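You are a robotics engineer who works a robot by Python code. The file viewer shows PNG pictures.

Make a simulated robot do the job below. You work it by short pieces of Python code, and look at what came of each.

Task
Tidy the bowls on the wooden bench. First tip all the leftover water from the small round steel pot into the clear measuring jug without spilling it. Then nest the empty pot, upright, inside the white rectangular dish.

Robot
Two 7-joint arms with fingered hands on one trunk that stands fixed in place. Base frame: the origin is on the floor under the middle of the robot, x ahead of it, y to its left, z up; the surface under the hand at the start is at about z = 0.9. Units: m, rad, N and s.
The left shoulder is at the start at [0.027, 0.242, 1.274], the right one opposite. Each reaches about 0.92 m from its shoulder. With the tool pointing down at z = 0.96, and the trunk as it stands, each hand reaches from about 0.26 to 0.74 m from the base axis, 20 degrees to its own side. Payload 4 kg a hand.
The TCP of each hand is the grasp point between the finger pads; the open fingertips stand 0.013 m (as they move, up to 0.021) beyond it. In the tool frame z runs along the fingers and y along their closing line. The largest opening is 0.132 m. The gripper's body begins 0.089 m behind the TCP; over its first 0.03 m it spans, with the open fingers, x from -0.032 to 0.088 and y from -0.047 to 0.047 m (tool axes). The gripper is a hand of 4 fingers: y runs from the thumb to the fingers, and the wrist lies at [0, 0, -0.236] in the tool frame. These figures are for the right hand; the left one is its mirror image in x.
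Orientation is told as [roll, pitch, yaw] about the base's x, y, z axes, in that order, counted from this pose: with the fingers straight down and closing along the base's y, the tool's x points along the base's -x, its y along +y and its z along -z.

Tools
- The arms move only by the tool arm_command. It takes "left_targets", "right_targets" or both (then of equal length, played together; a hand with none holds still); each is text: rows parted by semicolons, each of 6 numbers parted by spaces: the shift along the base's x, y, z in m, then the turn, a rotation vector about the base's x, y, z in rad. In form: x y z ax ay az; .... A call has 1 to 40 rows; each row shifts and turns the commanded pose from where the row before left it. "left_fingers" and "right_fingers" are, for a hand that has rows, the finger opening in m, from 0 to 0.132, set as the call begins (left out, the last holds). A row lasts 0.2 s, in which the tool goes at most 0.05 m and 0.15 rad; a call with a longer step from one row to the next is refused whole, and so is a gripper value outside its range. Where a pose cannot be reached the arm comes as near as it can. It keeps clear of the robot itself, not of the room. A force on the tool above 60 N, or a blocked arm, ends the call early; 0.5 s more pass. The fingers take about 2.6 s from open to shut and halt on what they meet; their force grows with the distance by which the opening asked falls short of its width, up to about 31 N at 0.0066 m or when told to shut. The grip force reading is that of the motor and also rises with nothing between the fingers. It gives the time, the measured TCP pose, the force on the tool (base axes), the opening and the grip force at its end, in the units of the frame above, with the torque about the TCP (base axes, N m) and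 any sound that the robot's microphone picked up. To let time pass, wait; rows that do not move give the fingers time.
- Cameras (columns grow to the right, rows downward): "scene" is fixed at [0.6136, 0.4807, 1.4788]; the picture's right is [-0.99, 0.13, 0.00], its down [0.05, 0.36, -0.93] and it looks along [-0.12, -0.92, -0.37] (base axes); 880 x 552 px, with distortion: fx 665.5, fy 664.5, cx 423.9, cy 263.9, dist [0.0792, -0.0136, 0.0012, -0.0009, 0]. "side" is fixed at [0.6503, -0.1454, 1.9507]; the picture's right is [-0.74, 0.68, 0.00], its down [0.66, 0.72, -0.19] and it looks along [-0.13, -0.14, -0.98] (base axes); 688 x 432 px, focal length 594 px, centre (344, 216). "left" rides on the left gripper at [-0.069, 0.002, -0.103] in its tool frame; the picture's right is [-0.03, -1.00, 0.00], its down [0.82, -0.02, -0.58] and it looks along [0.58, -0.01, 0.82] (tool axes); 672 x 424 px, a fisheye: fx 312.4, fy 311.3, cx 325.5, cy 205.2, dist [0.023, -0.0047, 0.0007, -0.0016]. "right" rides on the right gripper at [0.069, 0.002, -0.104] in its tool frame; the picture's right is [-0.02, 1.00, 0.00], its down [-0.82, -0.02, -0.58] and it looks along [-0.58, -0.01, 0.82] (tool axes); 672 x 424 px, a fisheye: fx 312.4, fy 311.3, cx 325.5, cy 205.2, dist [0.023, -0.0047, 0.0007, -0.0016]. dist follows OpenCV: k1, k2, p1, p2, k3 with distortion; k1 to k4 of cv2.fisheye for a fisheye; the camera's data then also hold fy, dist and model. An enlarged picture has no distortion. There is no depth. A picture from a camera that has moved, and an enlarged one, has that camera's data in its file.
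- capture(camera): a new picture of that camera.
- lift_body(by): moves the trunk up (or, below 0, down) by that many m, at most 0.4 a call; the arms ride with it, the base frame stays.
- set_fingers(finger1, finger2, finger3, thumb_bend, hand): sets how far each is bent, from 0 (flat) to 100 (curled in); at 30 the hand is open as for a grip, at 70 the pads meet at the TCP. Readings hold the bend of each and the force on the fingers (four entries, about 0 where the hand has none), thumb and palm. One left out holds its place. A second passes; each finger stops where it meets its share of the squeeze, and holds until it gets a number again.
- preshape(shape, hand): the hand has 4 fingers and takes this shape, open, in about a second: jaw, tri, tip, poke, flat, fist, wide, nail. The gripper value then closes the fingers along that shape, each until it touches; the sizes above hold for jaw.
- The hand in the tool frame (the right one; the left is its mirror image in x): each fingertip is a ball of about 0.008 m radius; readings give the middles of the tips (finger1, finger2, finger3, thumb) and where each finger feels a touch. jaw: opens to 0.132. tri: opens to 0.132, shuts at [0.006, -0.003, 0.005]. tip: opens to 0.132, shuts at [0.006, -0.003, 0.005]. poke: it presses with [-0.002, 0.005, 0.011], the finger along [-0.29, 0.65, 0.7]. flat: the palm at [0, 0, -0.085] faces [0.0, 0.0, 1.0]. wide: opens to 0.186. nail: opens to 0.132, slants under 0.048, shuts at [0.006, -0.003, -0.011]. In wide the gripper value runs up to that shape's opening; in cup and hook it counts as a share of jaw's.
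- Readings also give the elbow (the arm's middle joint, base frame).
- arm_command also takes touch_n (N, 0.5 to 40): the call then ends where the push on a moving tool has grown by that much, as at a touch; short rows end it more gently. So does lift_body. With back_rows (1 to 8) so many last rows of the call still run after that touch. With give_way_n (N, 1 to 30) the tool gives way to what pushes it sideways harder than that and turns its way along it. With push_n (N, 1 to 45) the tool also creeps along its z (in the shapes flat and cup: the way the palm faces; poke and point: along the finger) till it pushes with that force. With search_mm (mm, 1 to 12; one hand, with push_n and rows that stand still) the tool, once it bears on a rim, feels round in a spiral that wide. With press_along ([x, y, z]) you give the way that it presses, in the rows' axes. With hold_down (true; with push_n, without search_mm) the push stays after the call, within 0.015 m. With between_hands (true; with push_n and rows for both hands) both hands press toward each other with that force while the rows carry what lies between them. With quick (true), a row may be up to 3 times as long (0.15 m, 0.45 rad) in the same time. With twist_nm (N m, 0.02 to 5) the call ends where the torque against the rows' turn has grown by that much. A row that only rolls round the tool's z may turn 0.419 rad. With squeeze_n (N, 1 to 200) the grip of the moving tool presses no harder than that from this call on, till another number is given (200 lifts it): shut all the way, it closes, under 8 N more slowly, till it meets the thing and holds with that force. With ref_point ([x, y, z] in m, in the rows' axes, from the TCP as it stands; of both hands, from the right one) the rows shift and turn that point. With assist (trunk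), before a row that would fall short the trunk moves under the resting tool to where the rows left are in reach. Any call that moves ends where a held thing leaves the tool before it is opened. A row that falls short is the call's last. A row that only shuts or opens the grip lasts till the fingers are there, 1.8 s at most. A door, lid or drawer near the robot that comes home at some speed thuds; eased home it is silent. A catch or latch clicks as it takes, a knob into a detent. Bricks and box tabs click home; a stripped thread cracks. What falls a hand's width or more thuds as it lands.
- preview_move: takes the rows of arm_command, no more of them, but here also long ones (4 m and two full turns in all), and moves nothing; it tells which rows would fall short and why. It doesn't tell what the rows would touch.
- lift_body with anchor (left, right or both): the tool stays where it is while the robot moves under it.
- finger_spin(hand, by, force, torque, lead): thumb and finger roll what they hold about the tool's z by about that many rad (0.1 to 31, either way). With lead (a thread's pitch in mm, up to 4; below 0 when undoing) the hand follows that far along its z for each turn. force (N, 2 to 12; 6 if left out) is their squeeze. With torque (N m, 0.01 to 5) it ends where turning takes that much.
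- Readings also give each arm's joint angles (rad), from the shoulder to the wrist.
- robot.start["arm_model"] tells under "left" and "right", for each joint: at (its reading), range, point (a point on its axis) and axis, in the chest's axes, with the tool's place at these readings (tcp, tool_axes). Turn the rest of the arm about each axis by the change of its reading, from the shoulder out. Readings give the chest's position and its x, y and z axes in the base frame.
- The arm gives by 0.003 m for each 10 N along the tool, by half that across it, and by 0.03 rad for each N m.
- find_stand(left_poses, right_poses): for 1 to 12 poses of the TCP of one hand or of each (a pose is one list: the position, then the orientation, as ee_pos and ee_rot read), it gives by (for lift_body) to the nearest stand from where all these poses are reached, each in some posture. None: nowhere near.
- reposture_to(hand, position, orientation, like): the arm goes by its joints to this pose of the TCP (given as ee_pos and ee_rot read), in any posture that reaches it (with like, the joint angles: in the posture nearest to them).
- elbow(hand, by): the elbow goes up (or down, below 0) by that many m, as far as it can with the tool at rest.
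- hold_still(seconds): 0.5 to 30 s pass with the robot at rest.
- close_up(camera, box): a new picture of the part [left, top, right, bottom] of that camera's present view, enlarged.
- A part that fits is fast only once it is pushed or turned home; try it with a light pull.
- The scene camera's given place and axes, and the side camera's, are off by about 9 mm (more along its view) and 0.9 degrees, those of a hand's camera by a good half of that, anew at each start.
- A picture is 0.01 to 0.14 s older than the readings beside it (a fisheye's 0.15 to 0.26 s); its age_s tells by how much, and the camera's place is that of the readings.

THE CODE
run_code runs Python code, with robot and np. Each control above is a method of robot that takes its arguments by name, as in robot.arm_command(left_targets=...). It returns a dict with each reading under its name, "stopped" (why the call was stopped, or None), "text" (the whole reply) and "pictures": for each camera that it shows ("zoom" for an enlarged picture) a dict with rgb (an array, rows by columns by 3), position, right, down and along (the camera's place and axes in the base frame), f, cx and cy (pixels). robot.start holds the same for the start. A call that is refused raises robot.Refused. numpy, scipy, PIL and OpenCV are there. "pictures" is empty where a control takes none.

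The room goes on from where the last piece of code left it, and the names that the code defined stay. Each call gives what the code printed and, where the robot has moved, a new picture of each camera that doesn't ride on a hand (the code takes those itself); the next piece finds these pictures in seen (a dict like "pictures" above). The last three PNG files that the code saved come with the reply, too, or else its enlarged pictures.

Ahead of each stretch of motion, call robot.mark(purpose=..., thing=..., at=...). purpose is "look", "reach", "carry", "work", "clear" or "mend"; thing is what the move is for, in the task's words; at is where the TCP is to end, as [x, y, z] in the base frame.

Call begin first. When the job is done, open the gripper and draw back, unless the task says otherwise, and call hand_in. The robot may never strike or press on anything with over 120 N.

Request:
begin()

```text
The code runs in /workdir/runs/start0.
time: 0.0
left_ee_pos: [0.3965, -0.0375, 1.34]
left_ee_rot: [0.0, -0.001, 0.001]
left_ft_force: [-0.8, 0.3, -0.2]
left_moment: [0.0, 0.02, 0.01]
left_finger_gap: 0.1318
left_finger_force: 0.1
left_shape: jaw
left_bend: [30.0, 30.0, 30.0, 30.0]
left_finger forces: [0.0, 0.0, 0.1, 0.0, 0.1, 0.0]
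left_fingertips: [[-0.0178, 0.0735, 0.0047], [0.0178, 0.0748, 0.0044], [0.0181, -0.0735, 0.0051], [-0.0182, -0.0742, 0.0048]]
left_joint angles: [2.019, 0.101, -1.197, 1.428, -1.176, 2.011, -0.075]
left_elbow: [0.3478, 0.2476, 1.4275]
right_ee_pos: [0.5325, -0.2423, 1.2856]
right_ee_rot: [-0.001, 0.001, -0.002]
right_ft_force: [-0.7, -0.5, -0.3]
right_moment: [0.03, 0.01, -0.03]
right_finger_gap: 0.1321
right_finger_force: 0.1
right_shape: jaw
right_bend: [30.0, 30.0, 30.0, 30.0]
right_finger forces: [0.0, 0.0, 0.0, 0.0, 0.0, 0.0]
right_fingertips: [[0.0186, 0.0736, 0.0052], [-0.0178, 0.0746, 0.0047], [-0.0175, -0.0737, 0.0044], [0.0179, -0.0743, 0.0057]]
right_joint angles: [1.948, 0.653, -1.388, 1.384, -1.353, 2.004, 2.375]
right_elbow: [0.3093, -0.4313, 1.3781]
trunk travel left (down, up): [-0.5, 0.255]
chest position: [0.0087, -0.0001, 1.2735]
chest axes: [[0.9996, 0.0, -0.0286], [0.0, 1.0, 0.0], [0.0286, 0.0, 0.9996]]
at 0 s; pictures: scene, side
```

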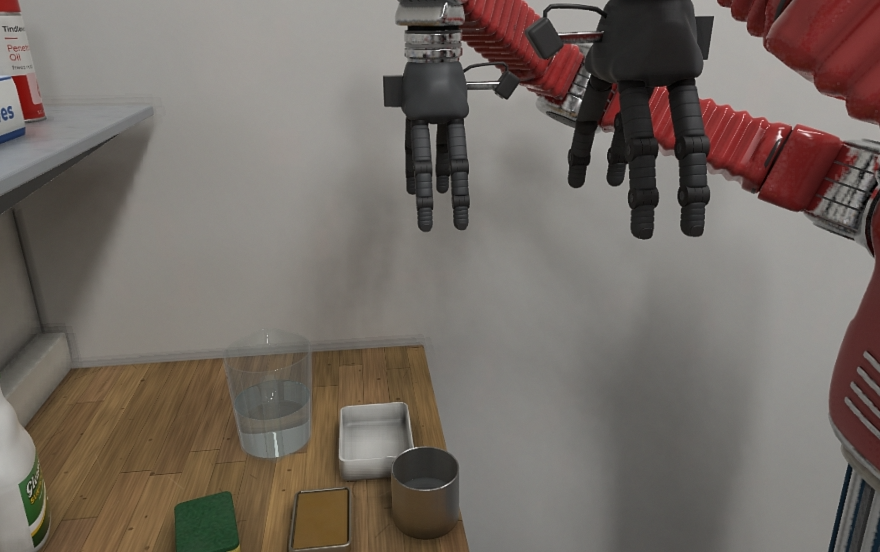

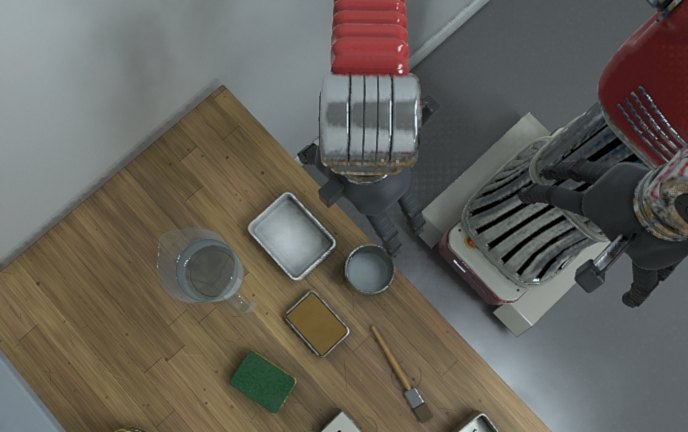

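```python
import pickle, json
from PIL import Image
print(robot.start.keys())
for k,v in robot.start['pictures'].items():
    print(k,{a:(b if a!='rgb' else b.shape) for a,b in v.items()})
print(robot.start['arm_model'])
z1=robot.close_up(camera='scene',box=[320,380,500,552]); print(z1['text'])
z2=robot.close_up(camera='side',box=[230,170,410,320])
z3=robot.close_up(camera='scene',box=[190,310,350,470])
for n,z in (('a',z1),('b',z2),('c',z3)):
    p=z['pictures']['zoom']; Image.fromarray(p['rgb']).save(f'z_{n}.png'); print({a:(b if a!='rgb' else b.shape) for a,b in p.items()})
```

```text
dict_keys(['stopped', 'text', 'time', 'left_ee_pos', 'left_ee_rot', 'left_ft_force', 'left_moment', 'left_finger_gap', 'left_finger_force', 'left_shape', 'left_bend', 'left_finger forces', 'left_fingertips', 'left_joint angles', 'left_elbow', 'right_ee_pos', 'right_ee_rot', 'right_ft_force', 'right_moment', 'right_finger_gap', 'right_finger_force', 'right_shape', 'right_bend', 'right_finger forces', 'right_fingertips', 'right_joint angles', 'right_elbow', 'trunk travel left (down, up)', 'chest position', 'chest axes', 'pictures', 'arm_model'])
scene {'position': array([0.6136, 0.4807, 1.4788]), 'right': array([-0.9919,  0.127 ,  0.    ]), 'down': array([ 0.0466,  0.3642, -0.9302]), 'along': array([-0.1181, -0.9226, -0.3672]), 'f': 665.5, 'cx': 423.9, 'cy': 263.9, 'fy': 664.5, 'dist': array([ 0.0792, -0.0136,  0.0012, -0.0009,  0.    ]), 'model': 'radial', 'age_s': 0.018, 'rgb': (552, 880, 3)}
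right {'position': array([ 0.462 , -0.2412,  1.3891]), 'right': array([2.570e-02, 9.997e-01, 9.000e-04]), 'down': array([ 0.8159, -0.0215,  0.5777]), 'along': array([ 0.5776, -0.0141, -0.8162]), 'f': 312.4, 'cx': 325.5, 'cy': 205.2, 'fy': 311.3, 'dist': array([ 0.023 , -0.0047,  0.0007, -0.0016]), 'model': 'fisheye', 'age_s': 0.204, 'rgb': (424, 672, 3)}
left {'position': array([ 0.4672, -0.0359,  1.4438]), 'right': array([ 2.620e-02, -9.997e-01,  4.000e-04]), 'down': array([-0.816 , -0.0212,  0.5776]), 'along': array([-0.5775, -0.0154, -0.8162]), 'f': 312.4, 'cx': 325.5, 'cy': 205.2, 'fy': 311.3, 'dist': array([ 0.023 , -0.0047,  0.0007, -0.0016]), 'model': 'fisheye', 'age_s': 0.207, 'rgb': (424, 672, 3)}
side {'position': array([ 0.6503, -0.1454,  1.9507]), 'right': array([-0.7371,  0.6758,  0.    ]), 'down': array([ 0.6638,  0.724 , -0.1874]), 'along': array([-0.1266, -0.1381, -0.9823]), 'f': 593.5, 'cx': 344.0, 'cy': 216.0, 'age_s': 0.016, 'rgb': (432, 688, 3)}
{'left': {'at': [2.01847, 0.10088, -1.19677, 1.42768, -1.17565, 2.01062, -0.07435], 'range': [[-1.15192, 2.96706], [-0.40143, 2.56563], [-2.56563, 2.56563], [0.03491, 2.51327], [-2.86234, 2.86234], [-2.00713, 2.00713], [-3.00197, 3.00197]], 'point': [[0.0188, 0.1705, 0.0015], [0.0188, 0.2424, 0.0015], [0.1139, 0.2531, 0.0473], [0.3335, 0.2495, 0.1655], [0.3669, 0.1624, 0.2217], [0.379, -0.0379, 0.3166], [0.3806, -0.0379, 0.2617]], 'axis': [[0.0, -1.0, 0.0], [-0.4338, 0.0, 0.901], [-0.8964, -0.1006, -0.4316], [0.4369, -0.3636, -0.8227], [-0.0546, 0.9023, -0.4277], [0.9968, 0.0739, 0.0288], [-0.0289, 0.0002, 0.9996]], 'slides': [False, False, False, False, False, False, False], 'tcp': [0.3858, -0.0379, 0.0804], 'tool_axes': [[-0.9996, 0.0003, -0.0289], [0.0003, 1.0, -0.0001], [0.0289, -0.0002, -0.9996]]}, 'right':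 {'at': [1.94709, 0.6531, -1.38684, 1.38317, -1.35263, 2.00416, 2.37609], 'range': [[-1.15192, 2.96706], [-0.40143, 2.56563], [-2.56563, 2.56563], [0.03491, 2.51327], [-2.86234, 2.86234], [-2.00713, 2.00713], [-3.00197, 3.00197]], 'point': [[0.0188, -0.1704, 0.0015], [0.0188, -0.2423, 0.0015], [0.0971, -0.3068, 0.0325], [0.2949, -0.4331, 0.117], [0.3789, -0.3877, 0.1693], [0.5159, -0.2426, 0.2665], [0.5175, -0.2426, 0.2115]], 'axis': [[0.0, -1.0, 0.0], [0.3683, 0.0, -0.9297], [0.7384, -0.6076, 0.2926], [-0.4655, -0.1453, 0.873], [0.6171, 0.6538, 0.4379], [-0.7201, 0.6936, -0.0207], [0.0287, 0.0001, -0.9996]], 'slides': [False, False, False, False, False, False, False], 'tcp': [0.5227, -0.2426, 0.0303], 'tool_axes': [[-0.9996, 0.0009, -0.0287], [0.0009, 1.0, 0.0001], [0.0287, 0.0001, -0.9996]]}}
3.26 times; it has an f, cx and cy of its own
{'position': array([0.6136, 0.4807, 1.4788]), 'right': array([-0.9919,  0.127 ,  0.    ]), 'down': array([ 0.0466,  0.3642, -0.9302]), 'along': array([-0.1181, -0.9226, -0.3672]), 'f': 2166.3, 'cx': 484.6, 'cy': -376.5, 'age_s': 0.018, 'rgb': (548, 880, 3)}
{'position': array([ 0.6503, -0.1454,  1.9507]), 'right': array([-0.7371,  0.6758,  0.    ]), 'down': array([ 0.6638,  0.724 , -0.1874]), 'along': array([-0.1266, -0.1381, -0.9823]), 'f': 1709.2, 'cx': 413.1, 'cy': 132.5, 'age_s': 0.016, 'rgb': (432, 688, 3)}
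{'position': array([0.6136, 0.4807, 1.4788]), 'right': array([-0.9919,  0.127 ,  0.    ]), 'down': array([ 0.0466,  0.3642, -0.9302]), 'along': array([-0.1181, -0.9226, -0.3672]), 'f': 2297.7, 'cx': 965.7, 'cy': -157.5, 'age_s': 0.018, 'rgb': (548, 880, 3)}
at 0 s; pictures: z_a.png, z_b.png, z_c.png
```

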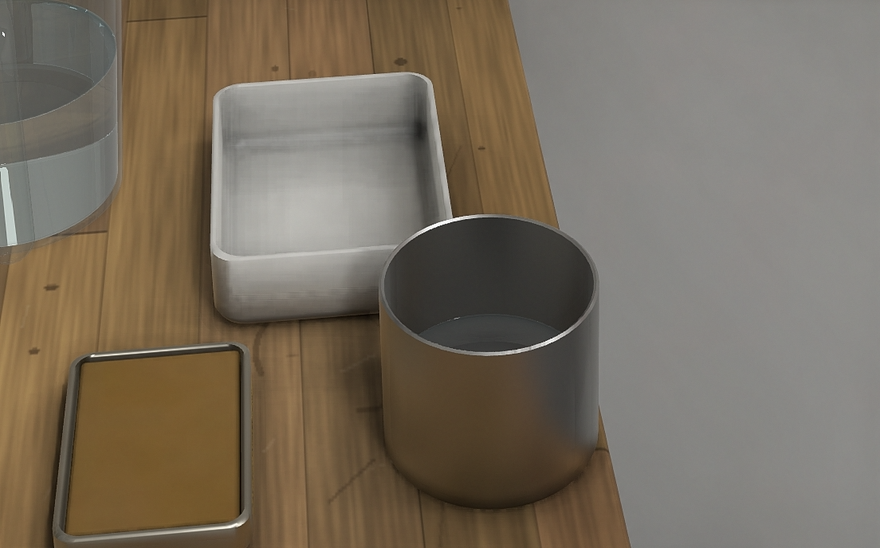

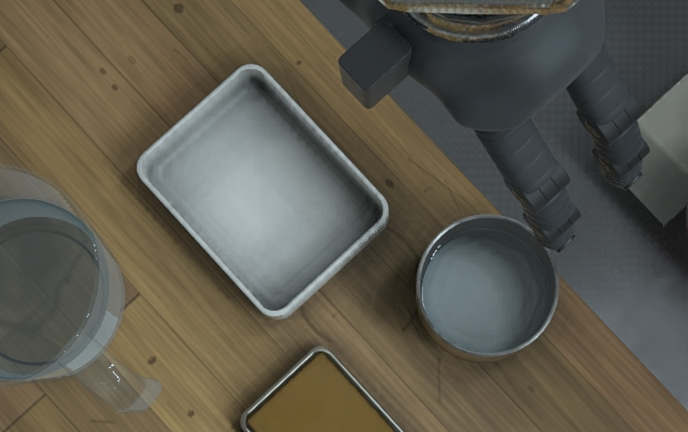

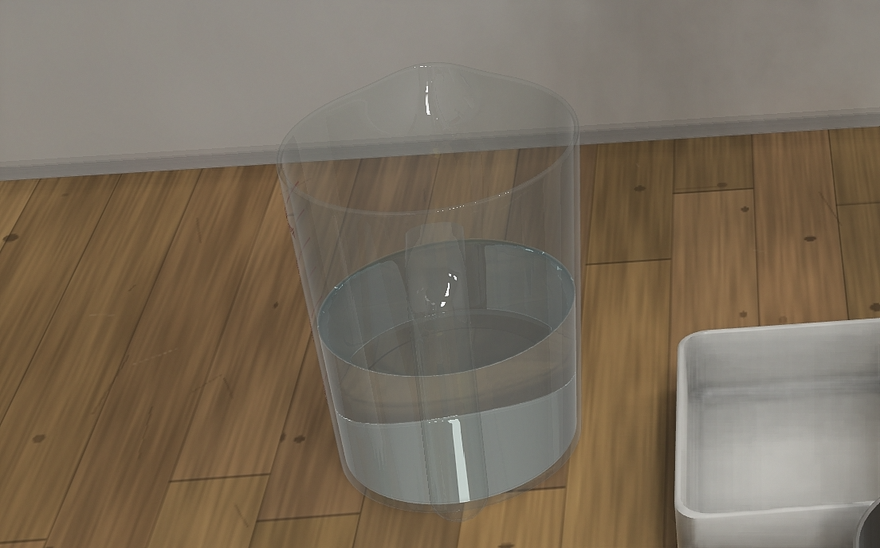

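```python
z4=robot.close_up(camera='side',box=[140,210,280,330])
Image.fromarray(z4['pictures']['zoom']['rgb']).save('z_d.png')
print({a:(b if a!='rgb' else b.shape) for a,b in z4['pictures']['zoom'].items()})
Image.fromarray(robot.start['pictures']['right']['rgb']).save('r0.png')
Image.fromarray(robot.start['pictures']['left']['rgb']).save('l0.png')
```

```text
{'position': array([ 0.6503, -0.1454,  1.9507]), 'right': array([-0.7371,  0.6758,  0.    ]), 'down': array([ 0.6638,  0.724 , -0.1874]), 'along': array([-0.1266, -0.1381, -0.9823]), 'f': 2136.4, 'cx': 826.4, 'cy': 21.6, 'age_s': 0.016, 'rgb': (432, 688, 3)}
at 0 s; pictures: z_d.png, r0.png, l0.png
```

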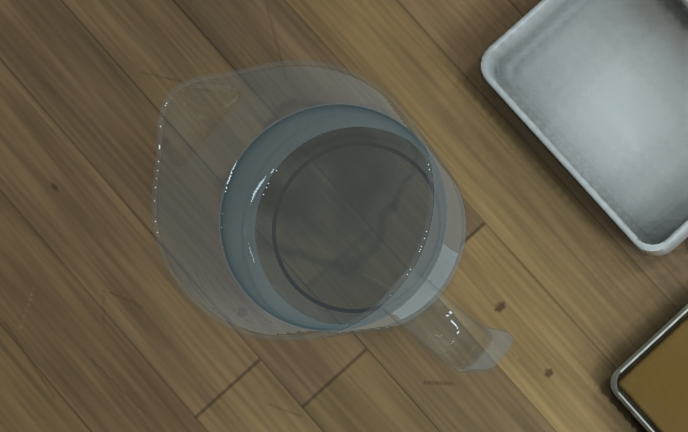

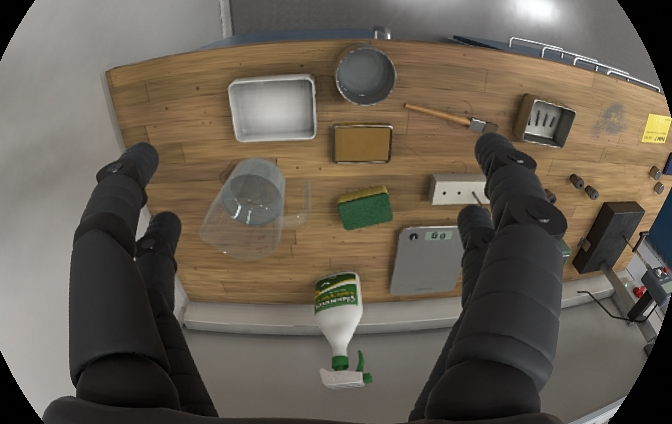

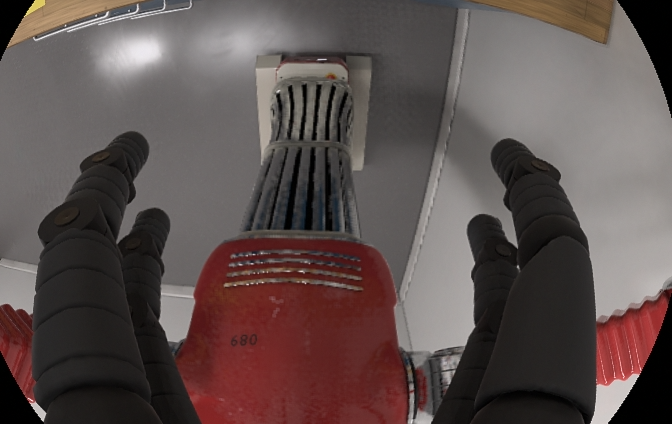

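```python
Z={'sc_pot':z1['pictures']['zoom'],'si_pot':z2['pictures']['zoom'],'sc_jug':z3['pictures']['zoom'],'si_jug':z4['pictures']['zoom']}
def meta(p): return {a:(b if a!='rgb' else b.shape) for a,b in p.items()}
for n,b in (('r_pot',[310,30,420,120]),('r_dish',[215,60,335,155]),('r_jug',[185,145,325,275])):
    p=robot.close_up(camera='right',box=b)['pictures']['zoom']; Z[n]=p; Image.fromarray(p['rgb']).save(n+'.png'); print(meta(p))
```

```text
{'position': array([ 0.462 , -0.2412,  1.3891]), 'right': array([2.570e-02, 9.997e-01, 9.000e-04]), 'down': array([ 0.8159, -0.0215,  0.5777]), 'along': array([ 0.5776, -0.0141, -0.8162]), 'f': 1667.5, 'cx': 92.2, 'cy': 1109.1, 'age_s': 0.204, 'rgb': (672, 672, 3)}
{'position': array([ 0.462 , -0.2412,  1.3891]), 'right': array([2.570e-02, 9.997e-01, 9.000e-04]), 'down': array([ 0.8159, -0.0215,  0.5777]), 'along': array([ 0.5776, -0.0141, -0.8162]), 'f': 1565.1, 'cx': 620.8, 'cy': 872.5, 'age_s': 0.204, 'rgb': (672, 672, 3)}
{'position': array([ 0.462 , -0.2412,  1.3891]), 'right': array([2.570e-02, 9.997e-01, 9.000e-04]), 'down': array([ 0.8159, -0.0215,  0.5777]), 'along': array([ 0.5776, -0.0141, -0.8162]), 'f': 1379.9, 'cx': 674.3, 'cy': 312.1, 'age_s': 0.204, 'rgb': (672, 672, 3)}
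at 0 s; pictures: r_pot.png, r_dish.png, r_jug.png
```

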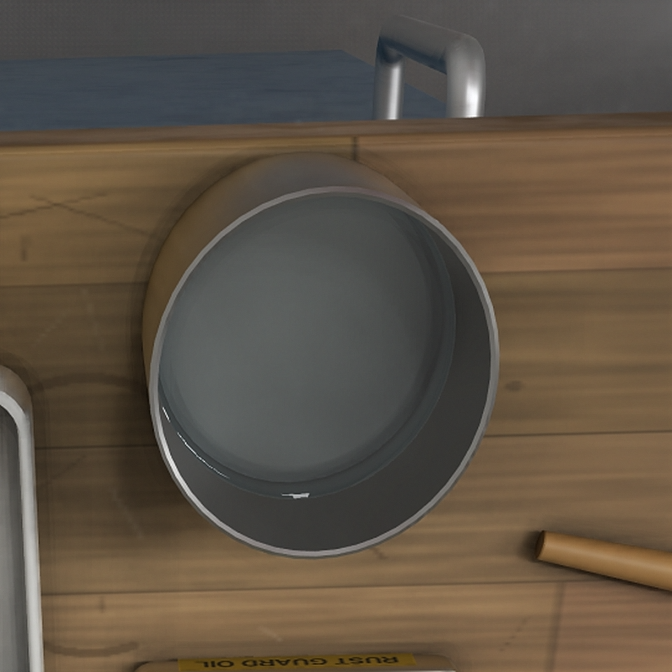

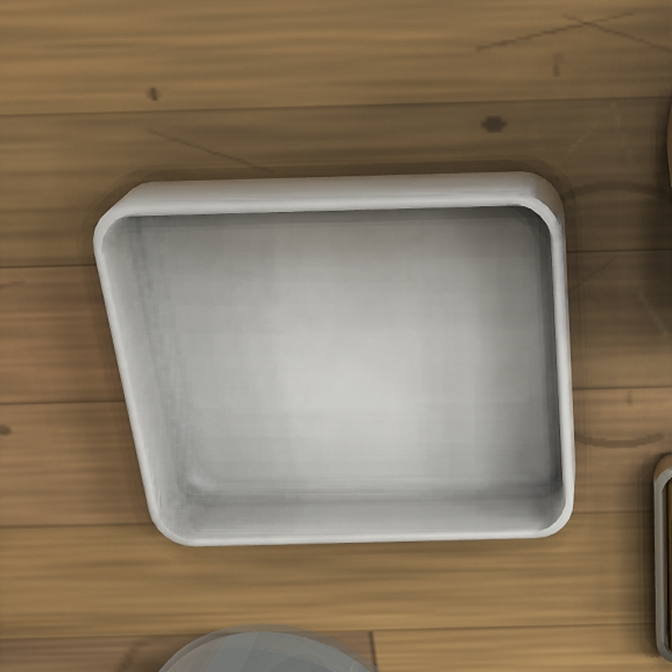

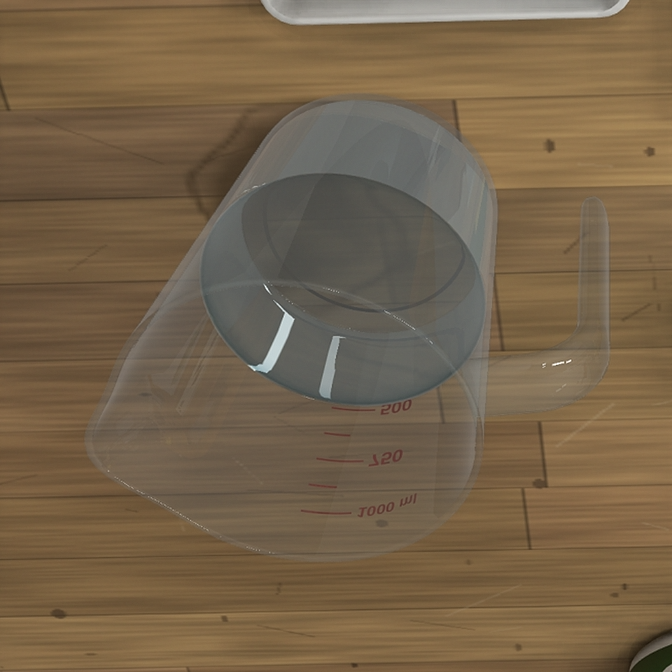

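```python
import cv2
from scipy.optimize import least_squares
from scipy.spatial.transform import Rotation as Rot
def ray(p,u,v):
    fy=p.get('fy',p['f'])
    if 'dist' in p:
        K=np.array([[p['f'],0,p['cx']],[0,fy,p['cy']],[0,0,1.]]); pt=np.array([[[u,v]]],float)
        xy=(cv2.fisheye.undistortPoints(pt,K,np.array(p['dist'],float)) if p['model']=='fisheye' else cv2.undistortPoints(pt,K,np.array(p['dist'],float)))[0,0]
    else: xy=((u-p['cx'])/p['f'],(v-p['cy'])/fy)
    d=p['along']+xy[0]*p['right']+xy[1]*p['down']; return np.array(p['position']),d/np.linalg.norm(d)
def onz(p,u,v,z):
    o,d=ray(p,u,v); return o+d*(z-o[2])/d[2]
def proj(p,X):
    X=np.atleast_2d(X)-p['position']; c=np.stack([X@p['right'],X@p['down'],X@p['along']],1)
    fy=p.get('fy',p['f'])
    if 'dist' in p:
        K=np.array([[p['f'],0,p['cx']],[0,fy,p['cy']],[0,0,1.]])
        if p['model']=='fisheye': return cv2.fisheye.projectPoints(c[:,None,:],np.zeros(3),np.zeros(3),K,np.array(p['dist'],float))[0][:,0]
        return cv2.projectPoints(c,np.zeros(3),np.zeros(3),K,np.array(p['dist'],float))[0][:,0]
    return np.stack([p['cx']+p['f']*c[:,0]/c[:,2],p['cy']+fy*c[:,1]/c[:,2]],1)
def tri(obs):
    A=np.zeros((3,3));b=np.zeros(3);R=[]
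    for p,u,v in obs:
        o,d=ray(p,u,v);M=np.eye(3)-np.outer(d,d);A+=M;b+=M@o;R.append((o,M))
    X=np.linalg.solve(A,b); return X,[round(float(np.linalg.norm(M@(X-o))),4) for o,M in R]
np.set_printoptions(precision=4,suppress=True,linewidth=150)
print('knot',tri([(Z['r_dish'],493,124),(Z['si_pot'],391,184),(Z['sc_pot'],481,148)]))
print('knot2',tri([(Z['r_dish'],153,94),(Z['si_pot'],298,63),(Z['sc_pot'],459,8)]))
print('knot3',tri([(Z['r_jug'],549,146),(Z['si_jug'],500,306),(Z['sc_pot'],51,287)]))
print('knot4',tri([(Z['r_jug'],650,151),(Z['si_jug'],549,373),(Z['sc_pot'],34,351)]))
rim={'r_pot':[(330,187),(498,360),(310,558),(149,395),(200,247),(440,222),(455,488),(190,508)],
 'si_pot':[(487,214),(559,287),(487,357),(416,285),(436,236),(538,337)],
 'sc_pot':[(487,214),(600,282),(490,356),(379,290),(420,341),(560,338)]}
for n,pts in rim.items():
  for z in (0.96,0.98,1.0):
    P=np.array([onz(Z[n],u,v,z)[:2] for u,v in pts])
    s=least_squares(lambda q:np.linalg.norm(P-q[:2],axis=1)-q[2],[*P.mean(0),0.04]); print(n,z,s.x,np.abs(s.fun).max().round(4))
```

```text
knot (array([ 0.5358, -0.2739,  0.943 ]), [0.0028, 0.0154, 0.0172])
knot2 (array([ 0.5294, -0.3617,  0.9551]), [0.0032, 0.0148, 0.0121])
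knot3 (array([ 0.7208, -0.2975,  0.8817]), [0.0128, 0.0086, 0.021])
knot4 (array([ 0.7246, -0.2563,  0.8822]), [0.0122, 0.0084, 0.0202])
r_pot 0.96 [ 0.553  -0.1876  0.0422] 0.0005
r_pot 0.98 [ 0.5487 -0.1901  0.0402] 0.0005
r_pot 1.0 [ 0.5445 -0.1926  0.0382] 0.0004
si_pot 0.96 [ 0.5516 -0.189   0.0415] 0.0001
si_pot 0.98 [ 0.5536 -0.1882  0.0407] 0.0001
si_pot 1.0 [ 0.5556 -0.1873  0.0398] 0.0001
sc_pot 0.96 [ 0.5291 -0.1674  0.0404] 0.0006
sc_pot 0.98 [ 0.5323 -0.1424  0.0388] 0.0006
sc_pot 1.0 [ 0.5356 -0.1175  0.0373] 0.0005
at 0 s; pictures: none, as the robot has not moved
```

```python
from PIL import ImageDraw
R0=np.diag([-1.,1,-1])
def Rt(rpy): return Rot.from_euler('xyz',rpy).as_matrix()@R0
def tips(r,h): return np.array(r[h+'_ee_pos'])+np.array(r[h+'_fingertips'])@Rt(r[h+'_ee_rot']).T
def over(p,pts,name,col='red',rad=3,rr=None):
    im=Image.fromarray(p['rgb']); d=ImageDraw.Draw(im)
    for X,(u,v) in zip(np.atleast_2d(pts),proj(p,pts)):
        r_=rad if rr is None else rr*p['f']/((X-p['position'])@p['along'])
        d.ellipse([u-r_,v-r_,u+r_,v+r_],outline=col)
    im.save(name)
S=robot.start
T=np.vstack([tips(S,'right'),tips(S,'left')]); print(T)
Z['sc_h']=robot.close_up(camera='scene',box=[390,100,720,260])['pictures']['zoom']
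Z['si_h']=robot.close_up(camera='side',box=[330,140,688,330])['pictures']['zoom']
over(Z['sc_h'],T,'o1.png',rr=0.008);over(Z['si_h'],T,'o2.png',rr=0.008); over(S['pictures']['right'],T[:4],'o3.png',rr=0.008)
print(proj(Z['sc_h'],T),proj(Z['si_h'],T),proj(S['pictures']['right'],T[:4]))
```

```text
[[ 0.514  -0.1687  1.2803]
 [ 0.5504 -0.1677  1.2808]
 [ 0.5498 -0.316   1.2813]
 [ 0.5144 -0.3166  1.28  ]
 [ 0.4142  0.036   1.3353]
 [ 0.3786  0.0373  1.3356]
 [ 0.3785 -0.111   1.3349]
 [ 0.4148 -0.1117  1.3352]]
[[134.1682 351.4935]
 [ 39.2262 354.574 ]
 [  7.7835 258.9847]
 [ 85.0456 259.0326]
 [612.9616 360.5395]
 [739.9995 356.0769]
 [544.5144 234.5911]
 [443.1909 236.2516]] [[169.1971 210.2911]
 [125.9349 252.4215]
 [-40.9421  73.0418]
 [  1.5718  35.3776]
 [582.0772 347.8951]
 [628.7719 304.4468]
 [428.7546 107.3618]
 [382.5692 149.4629]] [[499.9943 153.5046]
 [482.3926 221.7863]
 [175.2676 227.8299]
 [153.0135 162.007 ]]
at 0 s; pictures: o1.png, o2.png, o3.png
```

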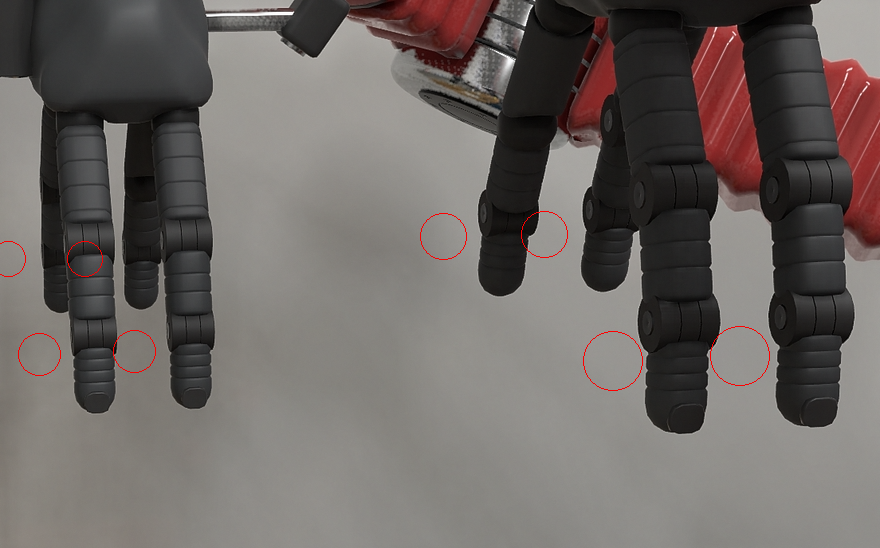

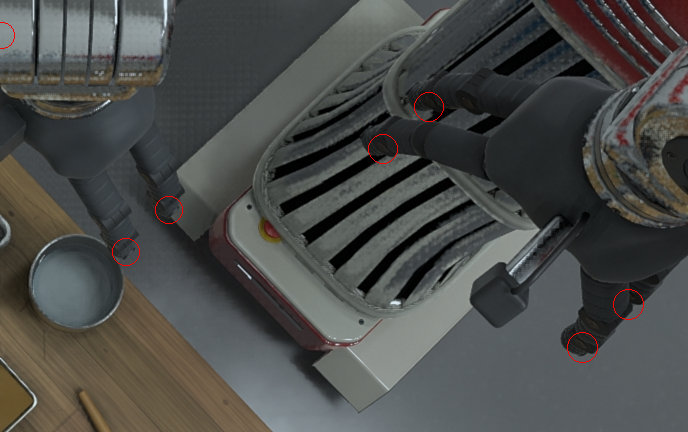

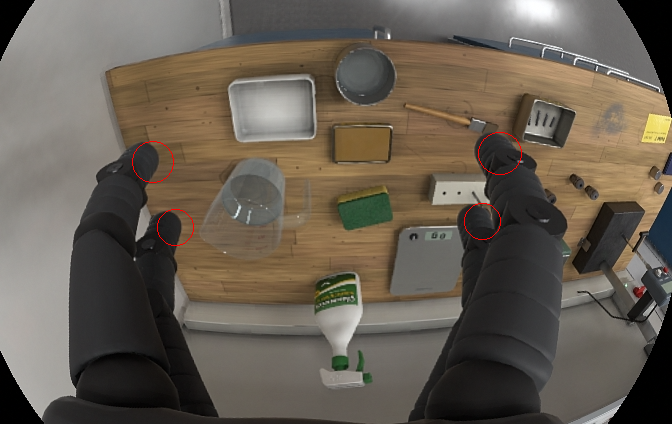

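```python
cams={'sc':(0.009,0.9),'si':(0.009,0.9),'r':(0.005,0.5)}
def adj(p,x):
    q=dict(p); Rm=Rot.from_rotvec(x[3:6]).as_matrix()
    q['position']=p['position']+x[:3]
    for k in('right','down','along'): q[k]=Rm@p[k]
    return q
Z['r_0']=S['pictures']['right'];Z['sc_0']=S['pictures']['scene'];Z['si_0']=S['pictures']['side']
known=[('sc_h',0,191,388,2),('sc_h',1,95,393,2),('sc_h',2,61,295,3),('sc_h',3,141,292,2),('sc_h',4,676,403,3),('sc_h',5,807,397,3),('sc_h',6,605,268,3),('sc_h',7,501,272,3),
('si_h',0,167,208,3),('si_h',1,122,247,3),('si_h',4,577,339,4),('si_h',7,377,141,4),
('r_0',0,494,151,3),('r_0',1,475,220,3),('r_0',2,163,228,3),('r_0',3,139,162,3)]
marks=[[('r_dish',493,124),('si_pot',391,184),('sc_pot',481,148)],
[('r_dish',153,94),('si_pot',298,63),('sc_pot',459,8)],
[('r_jug',549,146),('si_jug',500,306),('sc_pot',51,287)],
[('r_jug',650,151),('si_jug',549,373),('sc_pot',34,351)],
[('r_0',107,69),('si_0',224,85),('sc_0',424,345)]]
def unpack(x): return {c:x[6*i:6*i+6] for i,c in enumerate(cams)}
def res(x,verbose=False):
    C=unpack(x); r=[]
    for c,(a,b) in cams.items(): r+=list(C[c][:3]/a)+list(C[c][3:]/np.radians(b))
    A=lambda n:adj(Z[n],C[n.split('_')[0]])
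    for n,i,u,v,s in known:
        e=(proj(A(n),T[i])[0]-(u,v)); r+=list(e/s)
        if verbose: print(n,i,e.round(1))
    zt=x[18]
    for j,m in enumerate(marks):
        X=np.array([x[23+2*j],x[24+2*j],zt])
        for n,u,v in m:
            e=(proj(A(n),X)[0]-(u,v)); r+=list(e/1.5)
            if verbose: print('mark',j,n,e.round(1))
    for n,pts in rim.items():
        P=np.array([onz(A(n),u,v,x[21])[:2] for u,v in pts]); e=np.linalg.norm(P-x[19:21],axis=1)-x[22]; r+=list(e/0.0007)
        if verbose: print(n,e)
    return np.array(r)
x0=np.r_[np.zeros(18),0.9,0.55,-0.19,0.97,0.041,np.concatenate([onz(Z[m[0][0]],m[0][1],m[0][2],0.9)[:2] for m in marks])]
sol=least_squares(res,x0,loss='soft_l1',x_scale=0.01); res(sol.x,True); print(unpack(sol.x),sol.x[18:])
print(np.sqrt(np.diag(np.linalg.inv(sol.jac.T@sol.jac)))[18:23])
```

```text
sc_h 0 [0.1 0.7]
sc_h 1 [1.8 0.9]
sc_h 2 [-0.7 -1.7]
sc_h 3 [-3.9 -0.4]
sc_h 4 [2.7 0.3]
sc_h 5 [-0.4 -0.9]
sc_h 6 [-3.2 -0.7]
sc_h 7 [-0.9 -0.8]
si_h 0 [-0.5 -4.4]
si_h 1 [ 1.2 -1.5]
si_h 4 [0.4 2.6]
si_h 7 [2.2 2.3]
r_0 0 [-0.7  2. ]
r_0 1 [-0.2  2.4]
r_0 2 [ 0.4 -3.1]
r_0 3 [ 1.4 -3.3]
mark 0 r_dish [ 0.1 -0.7]
mark 0 si_pot [-1.3 -1.7]
mark 0 sc_pot [ -1.2 121.9]
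mark 1 r_dish [-0.5  1.1]
mark 1 si_pot [-0.1 -0.3]
mark 1 sc_pot [ 16.2 129.5]
mark 2 r_jug [ 0.  -0.3]
mark 2 si_jug [0.6 0.6]
mark 2 sc_pot [-0.4 -1.8]
mark 3 r_jug [0.2 1.1]
mark 3 si_jug [0.5 0.3]
mark 3 sc_pot [ 0.7 -1. ]
mark 4 r_0 [-0.4 -0.2]
mark 4 si_0 [2.7 0.2]
mark 4 sc_0 [-2.2 -2.6]
r_pot [-0.0003 -0.0002 -0.0001 -0.0002  0.0005  0.0001  0.0007  0.0006]
si_pot [ 0.0002  0.0001 -0.0002 -0.0001 -0.0001  0.0001]
sc_pot [-0.0006  0.0001 -0.0001  0.0001 -0.0002 -0.0002]
{'sc': array([ 0.0072, -0.0029,  0.0139, -0.0044, -0.0242,  0.0139]), 'si': array([-0.0031,  0.0027,  0.0022,  0.0025, -0.0073,  0.0023]), 'r': array([ 0.0005,  0.0043, -0.0026, -0.0017, -0.0134,  0.0122])} [ 0.9012  0.5566 -0.1839  0.967   0.0413  0.5518 -0.2747  0.5432 -0.3702  0.7328 -0.2909  0.7363 -0.2505  0.5141 -0.6214]
[0.0032 0.0018 0.002  0.0023 0.0003]
at 0 s; pictures: none, as the robot has not moved
```

```python
marks[0]=marks[0][:2]; marks[1]=marks[1][:2]
sol=least_squares(res,sol.x,loss='soft_l1',x_scale=0.01); res(sol.x,True); C=unpack(sol.x);print(C,sol.x[18:23])
A=lambda n:adj(Z[n],C[n.split('_')[0]])
zt=sol.x[18]
def circ(c,r,z,n=48): 
    t=np.linspace(0,2*np.pi,n,endpoint=False); return np.c_[c[0]+r*np.cos(t),c[1]+r*np.sin(t),np.full(n,z)]
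pc=sol.x[19:21]; pr=sol.x[22]; pz=sol.x[21]
over(A('sc_pot'),np.vstack([circ(pc,pr,pz),circ(pc,pr,zt)]),'o1.png',rad=1)
# dish outer rim edges
ed={'r_dish':{'xn':[(150,207),(500,198)],'xf':[(200,546),(520,539)],'yr':[(96,270),(148,500)],'yl':[(566,260),(575,490)]},
'si_pot':{'xn':[(275,78),(378,193)],'xf':[(145,187),(255,305)],'yr':[(145,151),(232,73)],'yl':[(380,229),(297,309)]},
'sc_pot':{'xn':[(435,100),(450,200)],'xf':[(213,110),(211,235)],'yr':[(240,84),(400,72)],'yl':[(240,263),(380,254)]}}
for z in (0.93,0.94,0.95):
  print(z)
  for n,e in ed.items():
    print(n,{k:[onz(A(n),u,v,z)[:2].round(4).tolist() for u,v in pts] for k,pts in e.items()})
jr={'r_jug':[(484,430),(440,345),(330,288),(220,284),(350,560),(440,527),(270,553)],
'si_jug':[(432,190),(420,255),(370,315),(280,336),(200,310),(160,250),(330,68),(400,112)],
'sc_jug':[(579,130),(540,182),(470,205),(380,213),(310,200),(279,162),(550,95)]}
for n,pts in jr.items():
  for z in (1.02,1.04,1.06):
    P=np.array([onz(A(n),u,v,z)[:2] for u,v in pts])
    s=least_squares(lambda q:np.linalg.norm(P-q[:2],axis=1)-q[2],[*P.mean(0),0.05]); print(n,z,s.x,np.abs(s.fun).max().round(4))
print('spout',tri([(A('r_jug'),87,445),(A('si_jug'),172,88),(A('sc_jug'),430,63)]))
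print('handle',tri([(A('r_jug'),595,198),(A('si_jug'),508,335),(A('sc_jug'),455,515)]))
```

```text
sc_h 0 [-0.4  0. ]
sc_h 1 [ 0.7 -1.1]
sc_h 2 [ 1.4 -1.7]
sc_h 3 [-1.5  0.6]
sc_h 4 [ 1.4 -0.5]
sc_h 5 [-0.3  0. ]
sc_h 6 [-0.8  1.8]
sc_h 7 [0.7 0.4]
si_h 0 [-1.5 -2.9]
si_h 1 [0.5 0.4]
si_h 4 [0.5 1. ]
si_h 7 [0.9 2.2]
r_0 0 [-1.4  0.6]
r_0 1 [0.2 1.8]
r_0 2 [ 0.7 -1.1]
r_0 3 [ 1.4 -1.1]
mark 0 r_dish [ 0.5 -0.2]
mark 0 si_pot [-1.4 -0.4]
mark 1 r_dish [-0.1  0.1]
mark 1 si_pot [ 0.4 -0. ]
mark 2 r_jug [-0.2 -0. ]
mark 2 si_jug [-0.1  0.6]
mark 2 sc_pot [ 0.4 -0. ]
mark 3 r_jug [-0.2  0.6]
mark 3 si_jug [ 0.1 -0.1]
mark 3 sc_pot [0.4 0.4]
mark 4 r_0 [-0.6  1.5]
mark 4 si_0 [1.  0.1]
mark 4 sc_0 [0.4 0. ]
r_pot [-0.0004 -0.0002 -0.0003 -0.0003  0.0004  0.0001  0.0006  0.0005]
si_pot [ 0.0001 -0.0001  0.      0.0002 -0.0001  0.0001]
sc_pot [-0.0002  0.0003  0.0001 -0.0003 -0.0001 -0.0002]
{'sc': array([ 0.0028, -0.0034,  0.0072, -0.0109, -0.0128,  0.0234]), 'si': array([ 0.0001,  0.0013,  0.0007,  0.0026, -0.001 , -0.0054]), 'r': array([ 0.0014,  0.0053, -0.002 , -0.0019, -0.0029,  0.0011])} [ 0.8983  0.5532 -0.1843  0.9686  0.0411]
0.93
r_dish {'xn': [[0.561, -0.3683], [0.561, -0.2718]], 'xf': [[0.6607, -0.3726], [0.6607, -0.2725]], 'yr': [[0.5772, -0.3869], [0.6453, -0.3858]], 'yl': [[0.5778, -0.2545], [0.6452, -0.2547]]}
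si_pot {'xn': [[0.558, -0.3665], [0.5599, -0.2714]], 'xf': [[0.6607, -0.3698], [0.6595, -0.2716]], 'yr': [[0.6462, -0.3864], [0.5752, -0.3868]], 'yl': [[0.5738, -0.2545], [0.6427, -0.2528]]}
sc_pot {'xn': [[0.5592, -0.3646], [0.5591, -0.289]], 'xf': [[0.6598, -0.3692], [0.6594, -0.2774]], 'yr': [[0.6476, -0.389], [0.5735, -0.3897]], 'yl': [[0.6475, -0.2575], [0.5906, -0.2564]]}
0.94
r_dish {'xn': [[0.5588, -0.3654], [0.5589, -0.2711]], 'xf': [[0.6563, -0.3696], [0.6564, -0.2717]], 'yr': [[0.5748, -0.3836], [0.6413, -0.3825]], 'yl': [[0.5753, -0.2541], [0.6412, -0.2543]]}
si_pot {'xn': [[0.5589, -0.3644], [0.5608, -0.2702]], 'xf': [[0.6606, -0.3676], [0.6594, -0.2703]], 'yr': [[0.6462, -0.3841], [0.5759, -0.3844]], 'yl': [[0.5746, -0.2534], [0.6428, -0.2517]]}
sc_pot {'xn': [[0.5602, -0.3495], [0.5601, -0.2752]], 'xf': [[0.659, -0.354], [0.6586, -0.2638]], 'yr': [[0.6471, -0.3734], [0.5743, -0.3741]], 'yl': [[0.6469, -0.2443], [0.5911, -0.2432]]}
0.95
r_dish {'xn': [[0.5567, -0.3625], [0.5567, -0.2703]], 'xf': [[0.652, -0.3666], [0.6521, -0.2709]], 'yr': [[0.5723, -0.3803], [0.6373, -0.3792]], 'yl': [[0.5728, -0.2537], [0.6373, -0.2539]]}
si_pot {'xn': [[0.5598, -0.3622], [0.5617, -0.2689]], 'xf': [[0.6605, -0.3654], [0.6593, -0.2691]], 'yr': [[0.6463, -0.3817], [0.5767, -0.382]], 'yl': [[0.5753, -0.2523], [0.6428, -0.2506]]}
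sc_pot {'xn': [[0.5613, -0.3344], [0.5611, -0.2615]], 'xf': [[0.6582, -0.3387], [0.6579, -0.2502]], 'yr': [[0.6465, -0.3578], [0.575, -0.3586]], 'yl': [[0.6463, -0.2311], [0.5916, -0.23]]}
r_jug 1.02 [ 0.7724 -0.3736  0.0636] 0.0005
r_jug 1.04 [ 0.7556 -0.3661  0.0601] 0.0005
r_jug 1.06 [ 0.7388 -0.3586  0.0567] 0.0005
si_jug 1.02 [ 0.7555 -0.3718  0.0603] 0.0017
si_jug 1.04 [ 0.7532 -0.3669  0.059 ] 0.0017
si_jug 1.06 [ 0.751  -0.362   0.0577] 0.0017
sc_jug 1.02 [ 0.7592 -0.4092  0.0616] 0.0021
sc_jug 1.04 [ 0.7531 -0.3711  0.059 ] 0.002
sc_jug 1.06 [ 0.747  -0.3331  0.0563] 0.0019
spout (array([ 0.7601, -0.4386,  1.0417]), [0.0014, 0.0005, 0.0012])
handle (array([ 0.7376, -0.2748,  0.9277]), [0.0019, 0.0053, 0.0065])
at 0 s; pictures: o1.png
```

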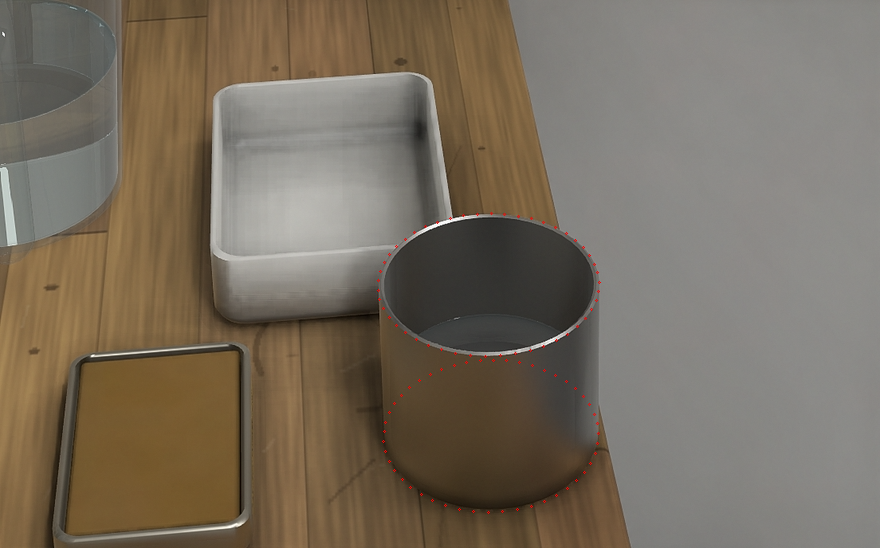

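```python
w=[(455,310),(380,465),(295,495),(200,462),(163,410),(430,400)]
for z in (0.915,0.92,0.925,0.93,0.935):
    P=np.array([onz(A('r_pot'),u,v,z)[:2] for u,v in w]); print(z,np.linalg.norm(P-pc,axis=1),np.linalg.norm(onz(A('sc_pot'),487,314,z)[:2]-pc))
print('wall base',onz(A('si_0'),414,60,0),onz(A('si_0'),488,3,0))
print('bench/wall',onz(A('sc_0'),75,367,zt),onz(A('sc_0'),424,345,zt))
o,d=ray(A('sc_0'),153,107); print('shelf corner',o+d*(-0.63-o[1])/d[1])
print('bottle',onz(A('r_0'),338,280,zt),onz(A('si_0'),130,430,1.0))
def rows_txt(rows): return '; '.join(' '.join(f'{v:.5f}' for v in r) for r in rows)
def poses2rows(p0,Rm0,poses):
    rows=[]
    for p,Rm in poses:
        rows.append(np.r_[np.array(p)-p0,Rot.from_matrix(Rm@Rm0.T).as_rotvec()]); p0=np.array(p);Rm0=Rm
    return np.array(rows)
Rz=lambda a:Rot.from_euler('z',a).as_matrix(); Ry=lambda a:Rot.from_euler('y',a).as_matrix(); Rx=lambda a:Rot.from_euler('x',a).as_matrix()
RG=Rz(np.pi)@R0
D=0.014
def pour_pose(lip,deg):
    th=np.radians(deg); Rm=Ry(-th)
    return np.array(lip)-Rm@np.array([-0.041,0,D]),Rm@RG
p0=np.array(S['right_ee_pos']);Rs=Rt(S['right_ee_rot'])
ps=[((0.543,-0.213,1.16),Rz(np.pi/2)@R0),((0.553,-0.184,1.03),RG),((0.553,-0.184,0.955),RG),((0.56,-0.19,1.05),RG),((0.64,-0.28,1.13),RG),
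 pour_pose((0.69,-0.35,1.135),15),pour_pose((0.74,-0.366,1.125),30),pour_pose((0.757,-0.366,1.11),45),pour_pose((0.76,-0.366,1.095),60),pour_pose((0.76,-0.366,1.08),80),pour_pose((0.76,-0.366,1.08),100),pour_pose((0.76,-0.366,1.085),115),
 pour_pose((0.76,-0.366,1.11),60),pour_pose((0.68,-0.35,1.13),20),((0.61,-0.32,1.08),RG),((0.61,-0.32,0.958),RG)]
for p,_ in ps: print(np.array(p))
print(robot.preview_move(right_targets=rows_txt(poses2rows(p0,Rs,ps)))['text'])
```

```text
0.915 [0.0403 0.0403 0.0402 0.0401 0.0396 0.0391] 0.04852436939085273
0.92 [0.0395 0.0388 0.0388 0.0393 0.0393 0.0378] 0.04228065398861635
0.925 [0.0387 0.0373 0.0374 0.0385 0.039  0.0365] 0.03603727166045548
0.93 [0.0379 0.0358 0.0361 0.0378 0.0387 0.0352] 0.02979443179275328
0.935 [0.0372 0.0342 0.0347 0.0371 0.0385 0.034 ] 0.02355256574294582
wall base [-0.161  -0.6542  0.    ] [-0.5083 -0.6311  0.    ]
bench/wall [ 1.1239 -0.6302  0.8983] [ 0.5096 -0.625   0.8983]
shelf corner [ 0.9262 -0.63    1.3432]
bottle [ 1.0306 -0.2206  0.8983] [ 0.9938 -0.2529  1.    ]
[ 0.543 -0.213  1.16 ]
[ 0.553 -0.184  1.03 ]
[ 0.553 -0.184  0.955]
[ 0.56 -0.19  1.05]
[ 0.64 -0.28  1.13]
[ 0.7332 -0.35    1.1321]
[ 0.7825 -0.366   1.1334]
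[ 0.7959 -0.366   1.1291]
[ 0.7926 -0.366   1.1235]
[ 0.7809 -0.366   1.1179]
[ 0.7667 -0.366   1.1228]
[ 0.7554 -0.366   1.1281]
[ 0.7926 -0.366   1.1385]
[ 0.7233 -0.35    1.1309]
[ 0.61 -0.32  1.08]
[ 0.61  -0.32   0.958]
every row is in reach
right fingertips at the last pose, as now bent (base frame): [[0.627, -0.394, 0.955], [0.591, -0.394, 0.955], [0.591, -0.246, 0.955], [0.627, -0.246, 0.955]]
at 0 s; pictures: scene, side
```

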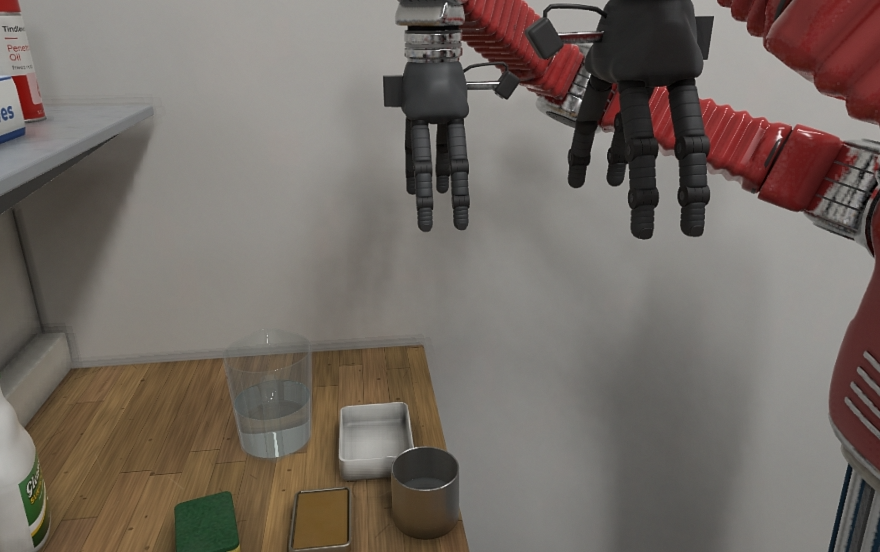

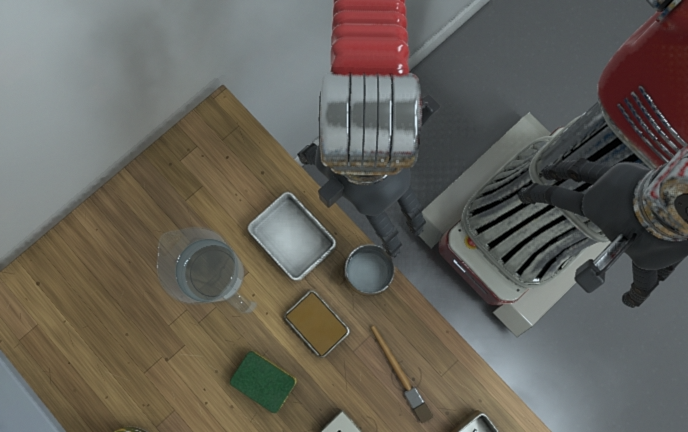

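```python
def ease(n,ramp=3):
    v=np.minimum(1,np.minimum((np.arange(n)+0.7)/ramp,(n-np.arange(n)-0.3)/ramp)); return np.cumsum(v)/v.sum()
cmd=[p0.copy(),R0.copy()]
def go(poses,**kw):
    rows=poses2rows(cmd[0],cmd[1],poses)
    print('max step',np.linalg.norm(rows[:,:3],axis=1).max().round(4),np.linalg.norm(rows[:,3:],axis=1).max().round(3),len(rows))
    r=robot.arm_command(right_targets=rows_txt(rows),**kw)
    cmd[0]=np.array(poses[-1][0],float);cmd[1]=poses[-1][1]
    show(r); return r
def show(r):
    print('stopped',r['stopped'],'t',r['time'])
    for k in r:
        if k.startswith('right_') or k in('chest position','sound'): print(' ',k,r[k])
    print([l for l in r['text'].split('\n') if not l.startswith(('left_','right_','chest','trunk','time'))])
pre=np.array([0.553,-0.184,1.01])
s=ease(25)
robot.mark(purpose='reach',thing='small round steel pot',at=[0.553,-0.184,0.955])
r=go([(p0+(pre-p0)*a,Rz(np.pi*a)@R0) for a in s],right_fingers=0.11)
pic=robot.capture(camera='right')['pictures']['right']
def adjhand(p,r):
    # carry the start calibration along in the tool frame
    Rn=Rt(r['right_ee_rot']); M=Rn@Rs.T
    return adj(p,np.r_[M@C['r'][:3],M@C['r'][3:]])
over(adjhand(pic,r),np.vstack([circ(pc,pr,pz),tips(r,'right')]),'o1.png',rad=1)
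```

```text
max step 0.0126 0.14 25
stopped None t 6.1
  right_ee_pos [0.5503, -0.1849, 1.0118]
  right_ee_rot [0.001, -0.001, 3.138]
  right_ft_force [0.4, 0.4, -0.6]
  right_moment [0.0, -0.02, 0.01]
  right_finger_gap 0.1086
  right_finger_force 0.0
  right_shape jaw
  right_bend [37.0, 37.0, 37.0, 38.0]
  right_finger forces [0.1, 0.1, 0.0, 0.0, 0.0, 0.1]
  right_fingertips [[0.0181, 0.0633, 0.0065], [-0.0186, 0.064, 0.006], [-0.0185, -0.0633, 0.0064], [0.0187, -0.0631, 0.0056]]
  right_joint angles [1.613, 0.634, -1.649, 1.562, -1.559, 1.503, -0.639]
  right_elbow [0.3318, -0.4238, 1.2722]
  chest position [0.0086, 0.0003, 1.2683]
["right joints allow a turn about the tool's z of: [3.665, -2.269]"]
at 6 s; pictures: scene, side, o1.png
```

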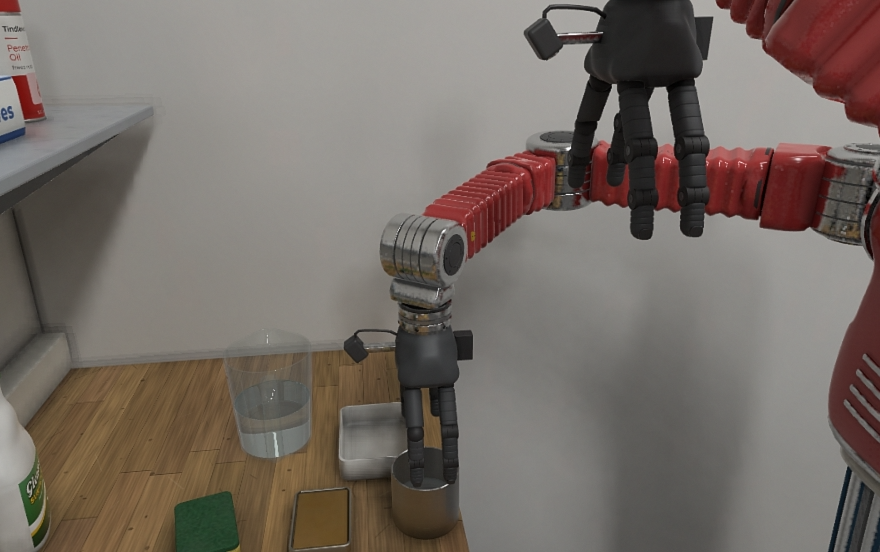

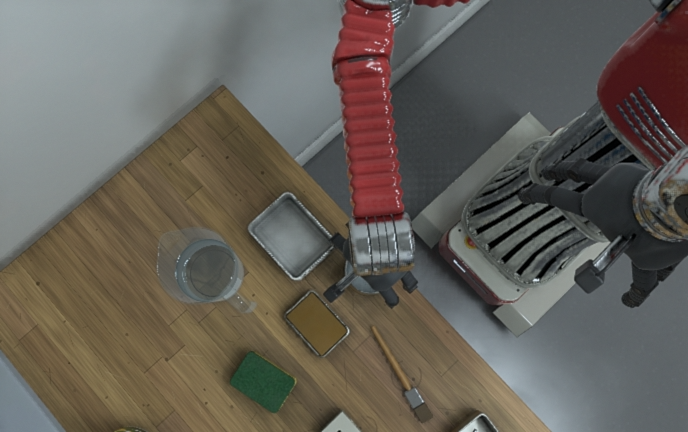

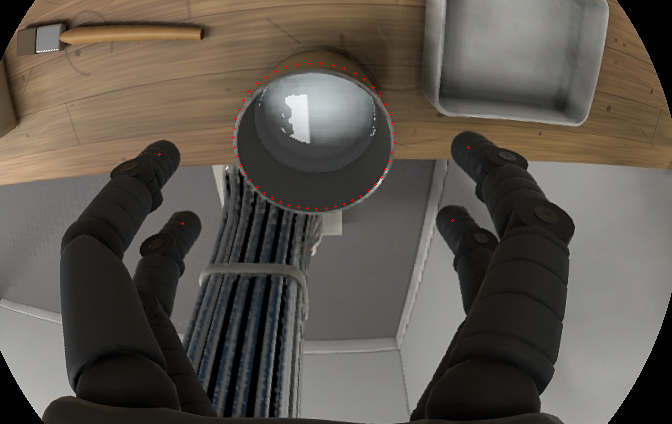

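```python
zp=robot.close_up(camera='right',box=[215,35,415,230])['pictures']['zoom']; Image.fromarray(zp['rgb']).save('o1.png')
zh=robot.close_up(camera='scene',box=[330,200,520,500])['pictures']['zoom']; 
tp=np.array(r['right_ee_pos'])
pts=[tp+[x,0,z] for x in(-0.06,-0.05,-0.035,0,0.035,0.088) for z in (0,0.085,0.12,0.15,0.19,0.236)]
over(adj(zh,C['sc']),np.array(pts),'o2.png',rad=1)
r_pre=r
```

```text
at 6 s; pictures: o1.png, o2.png
```

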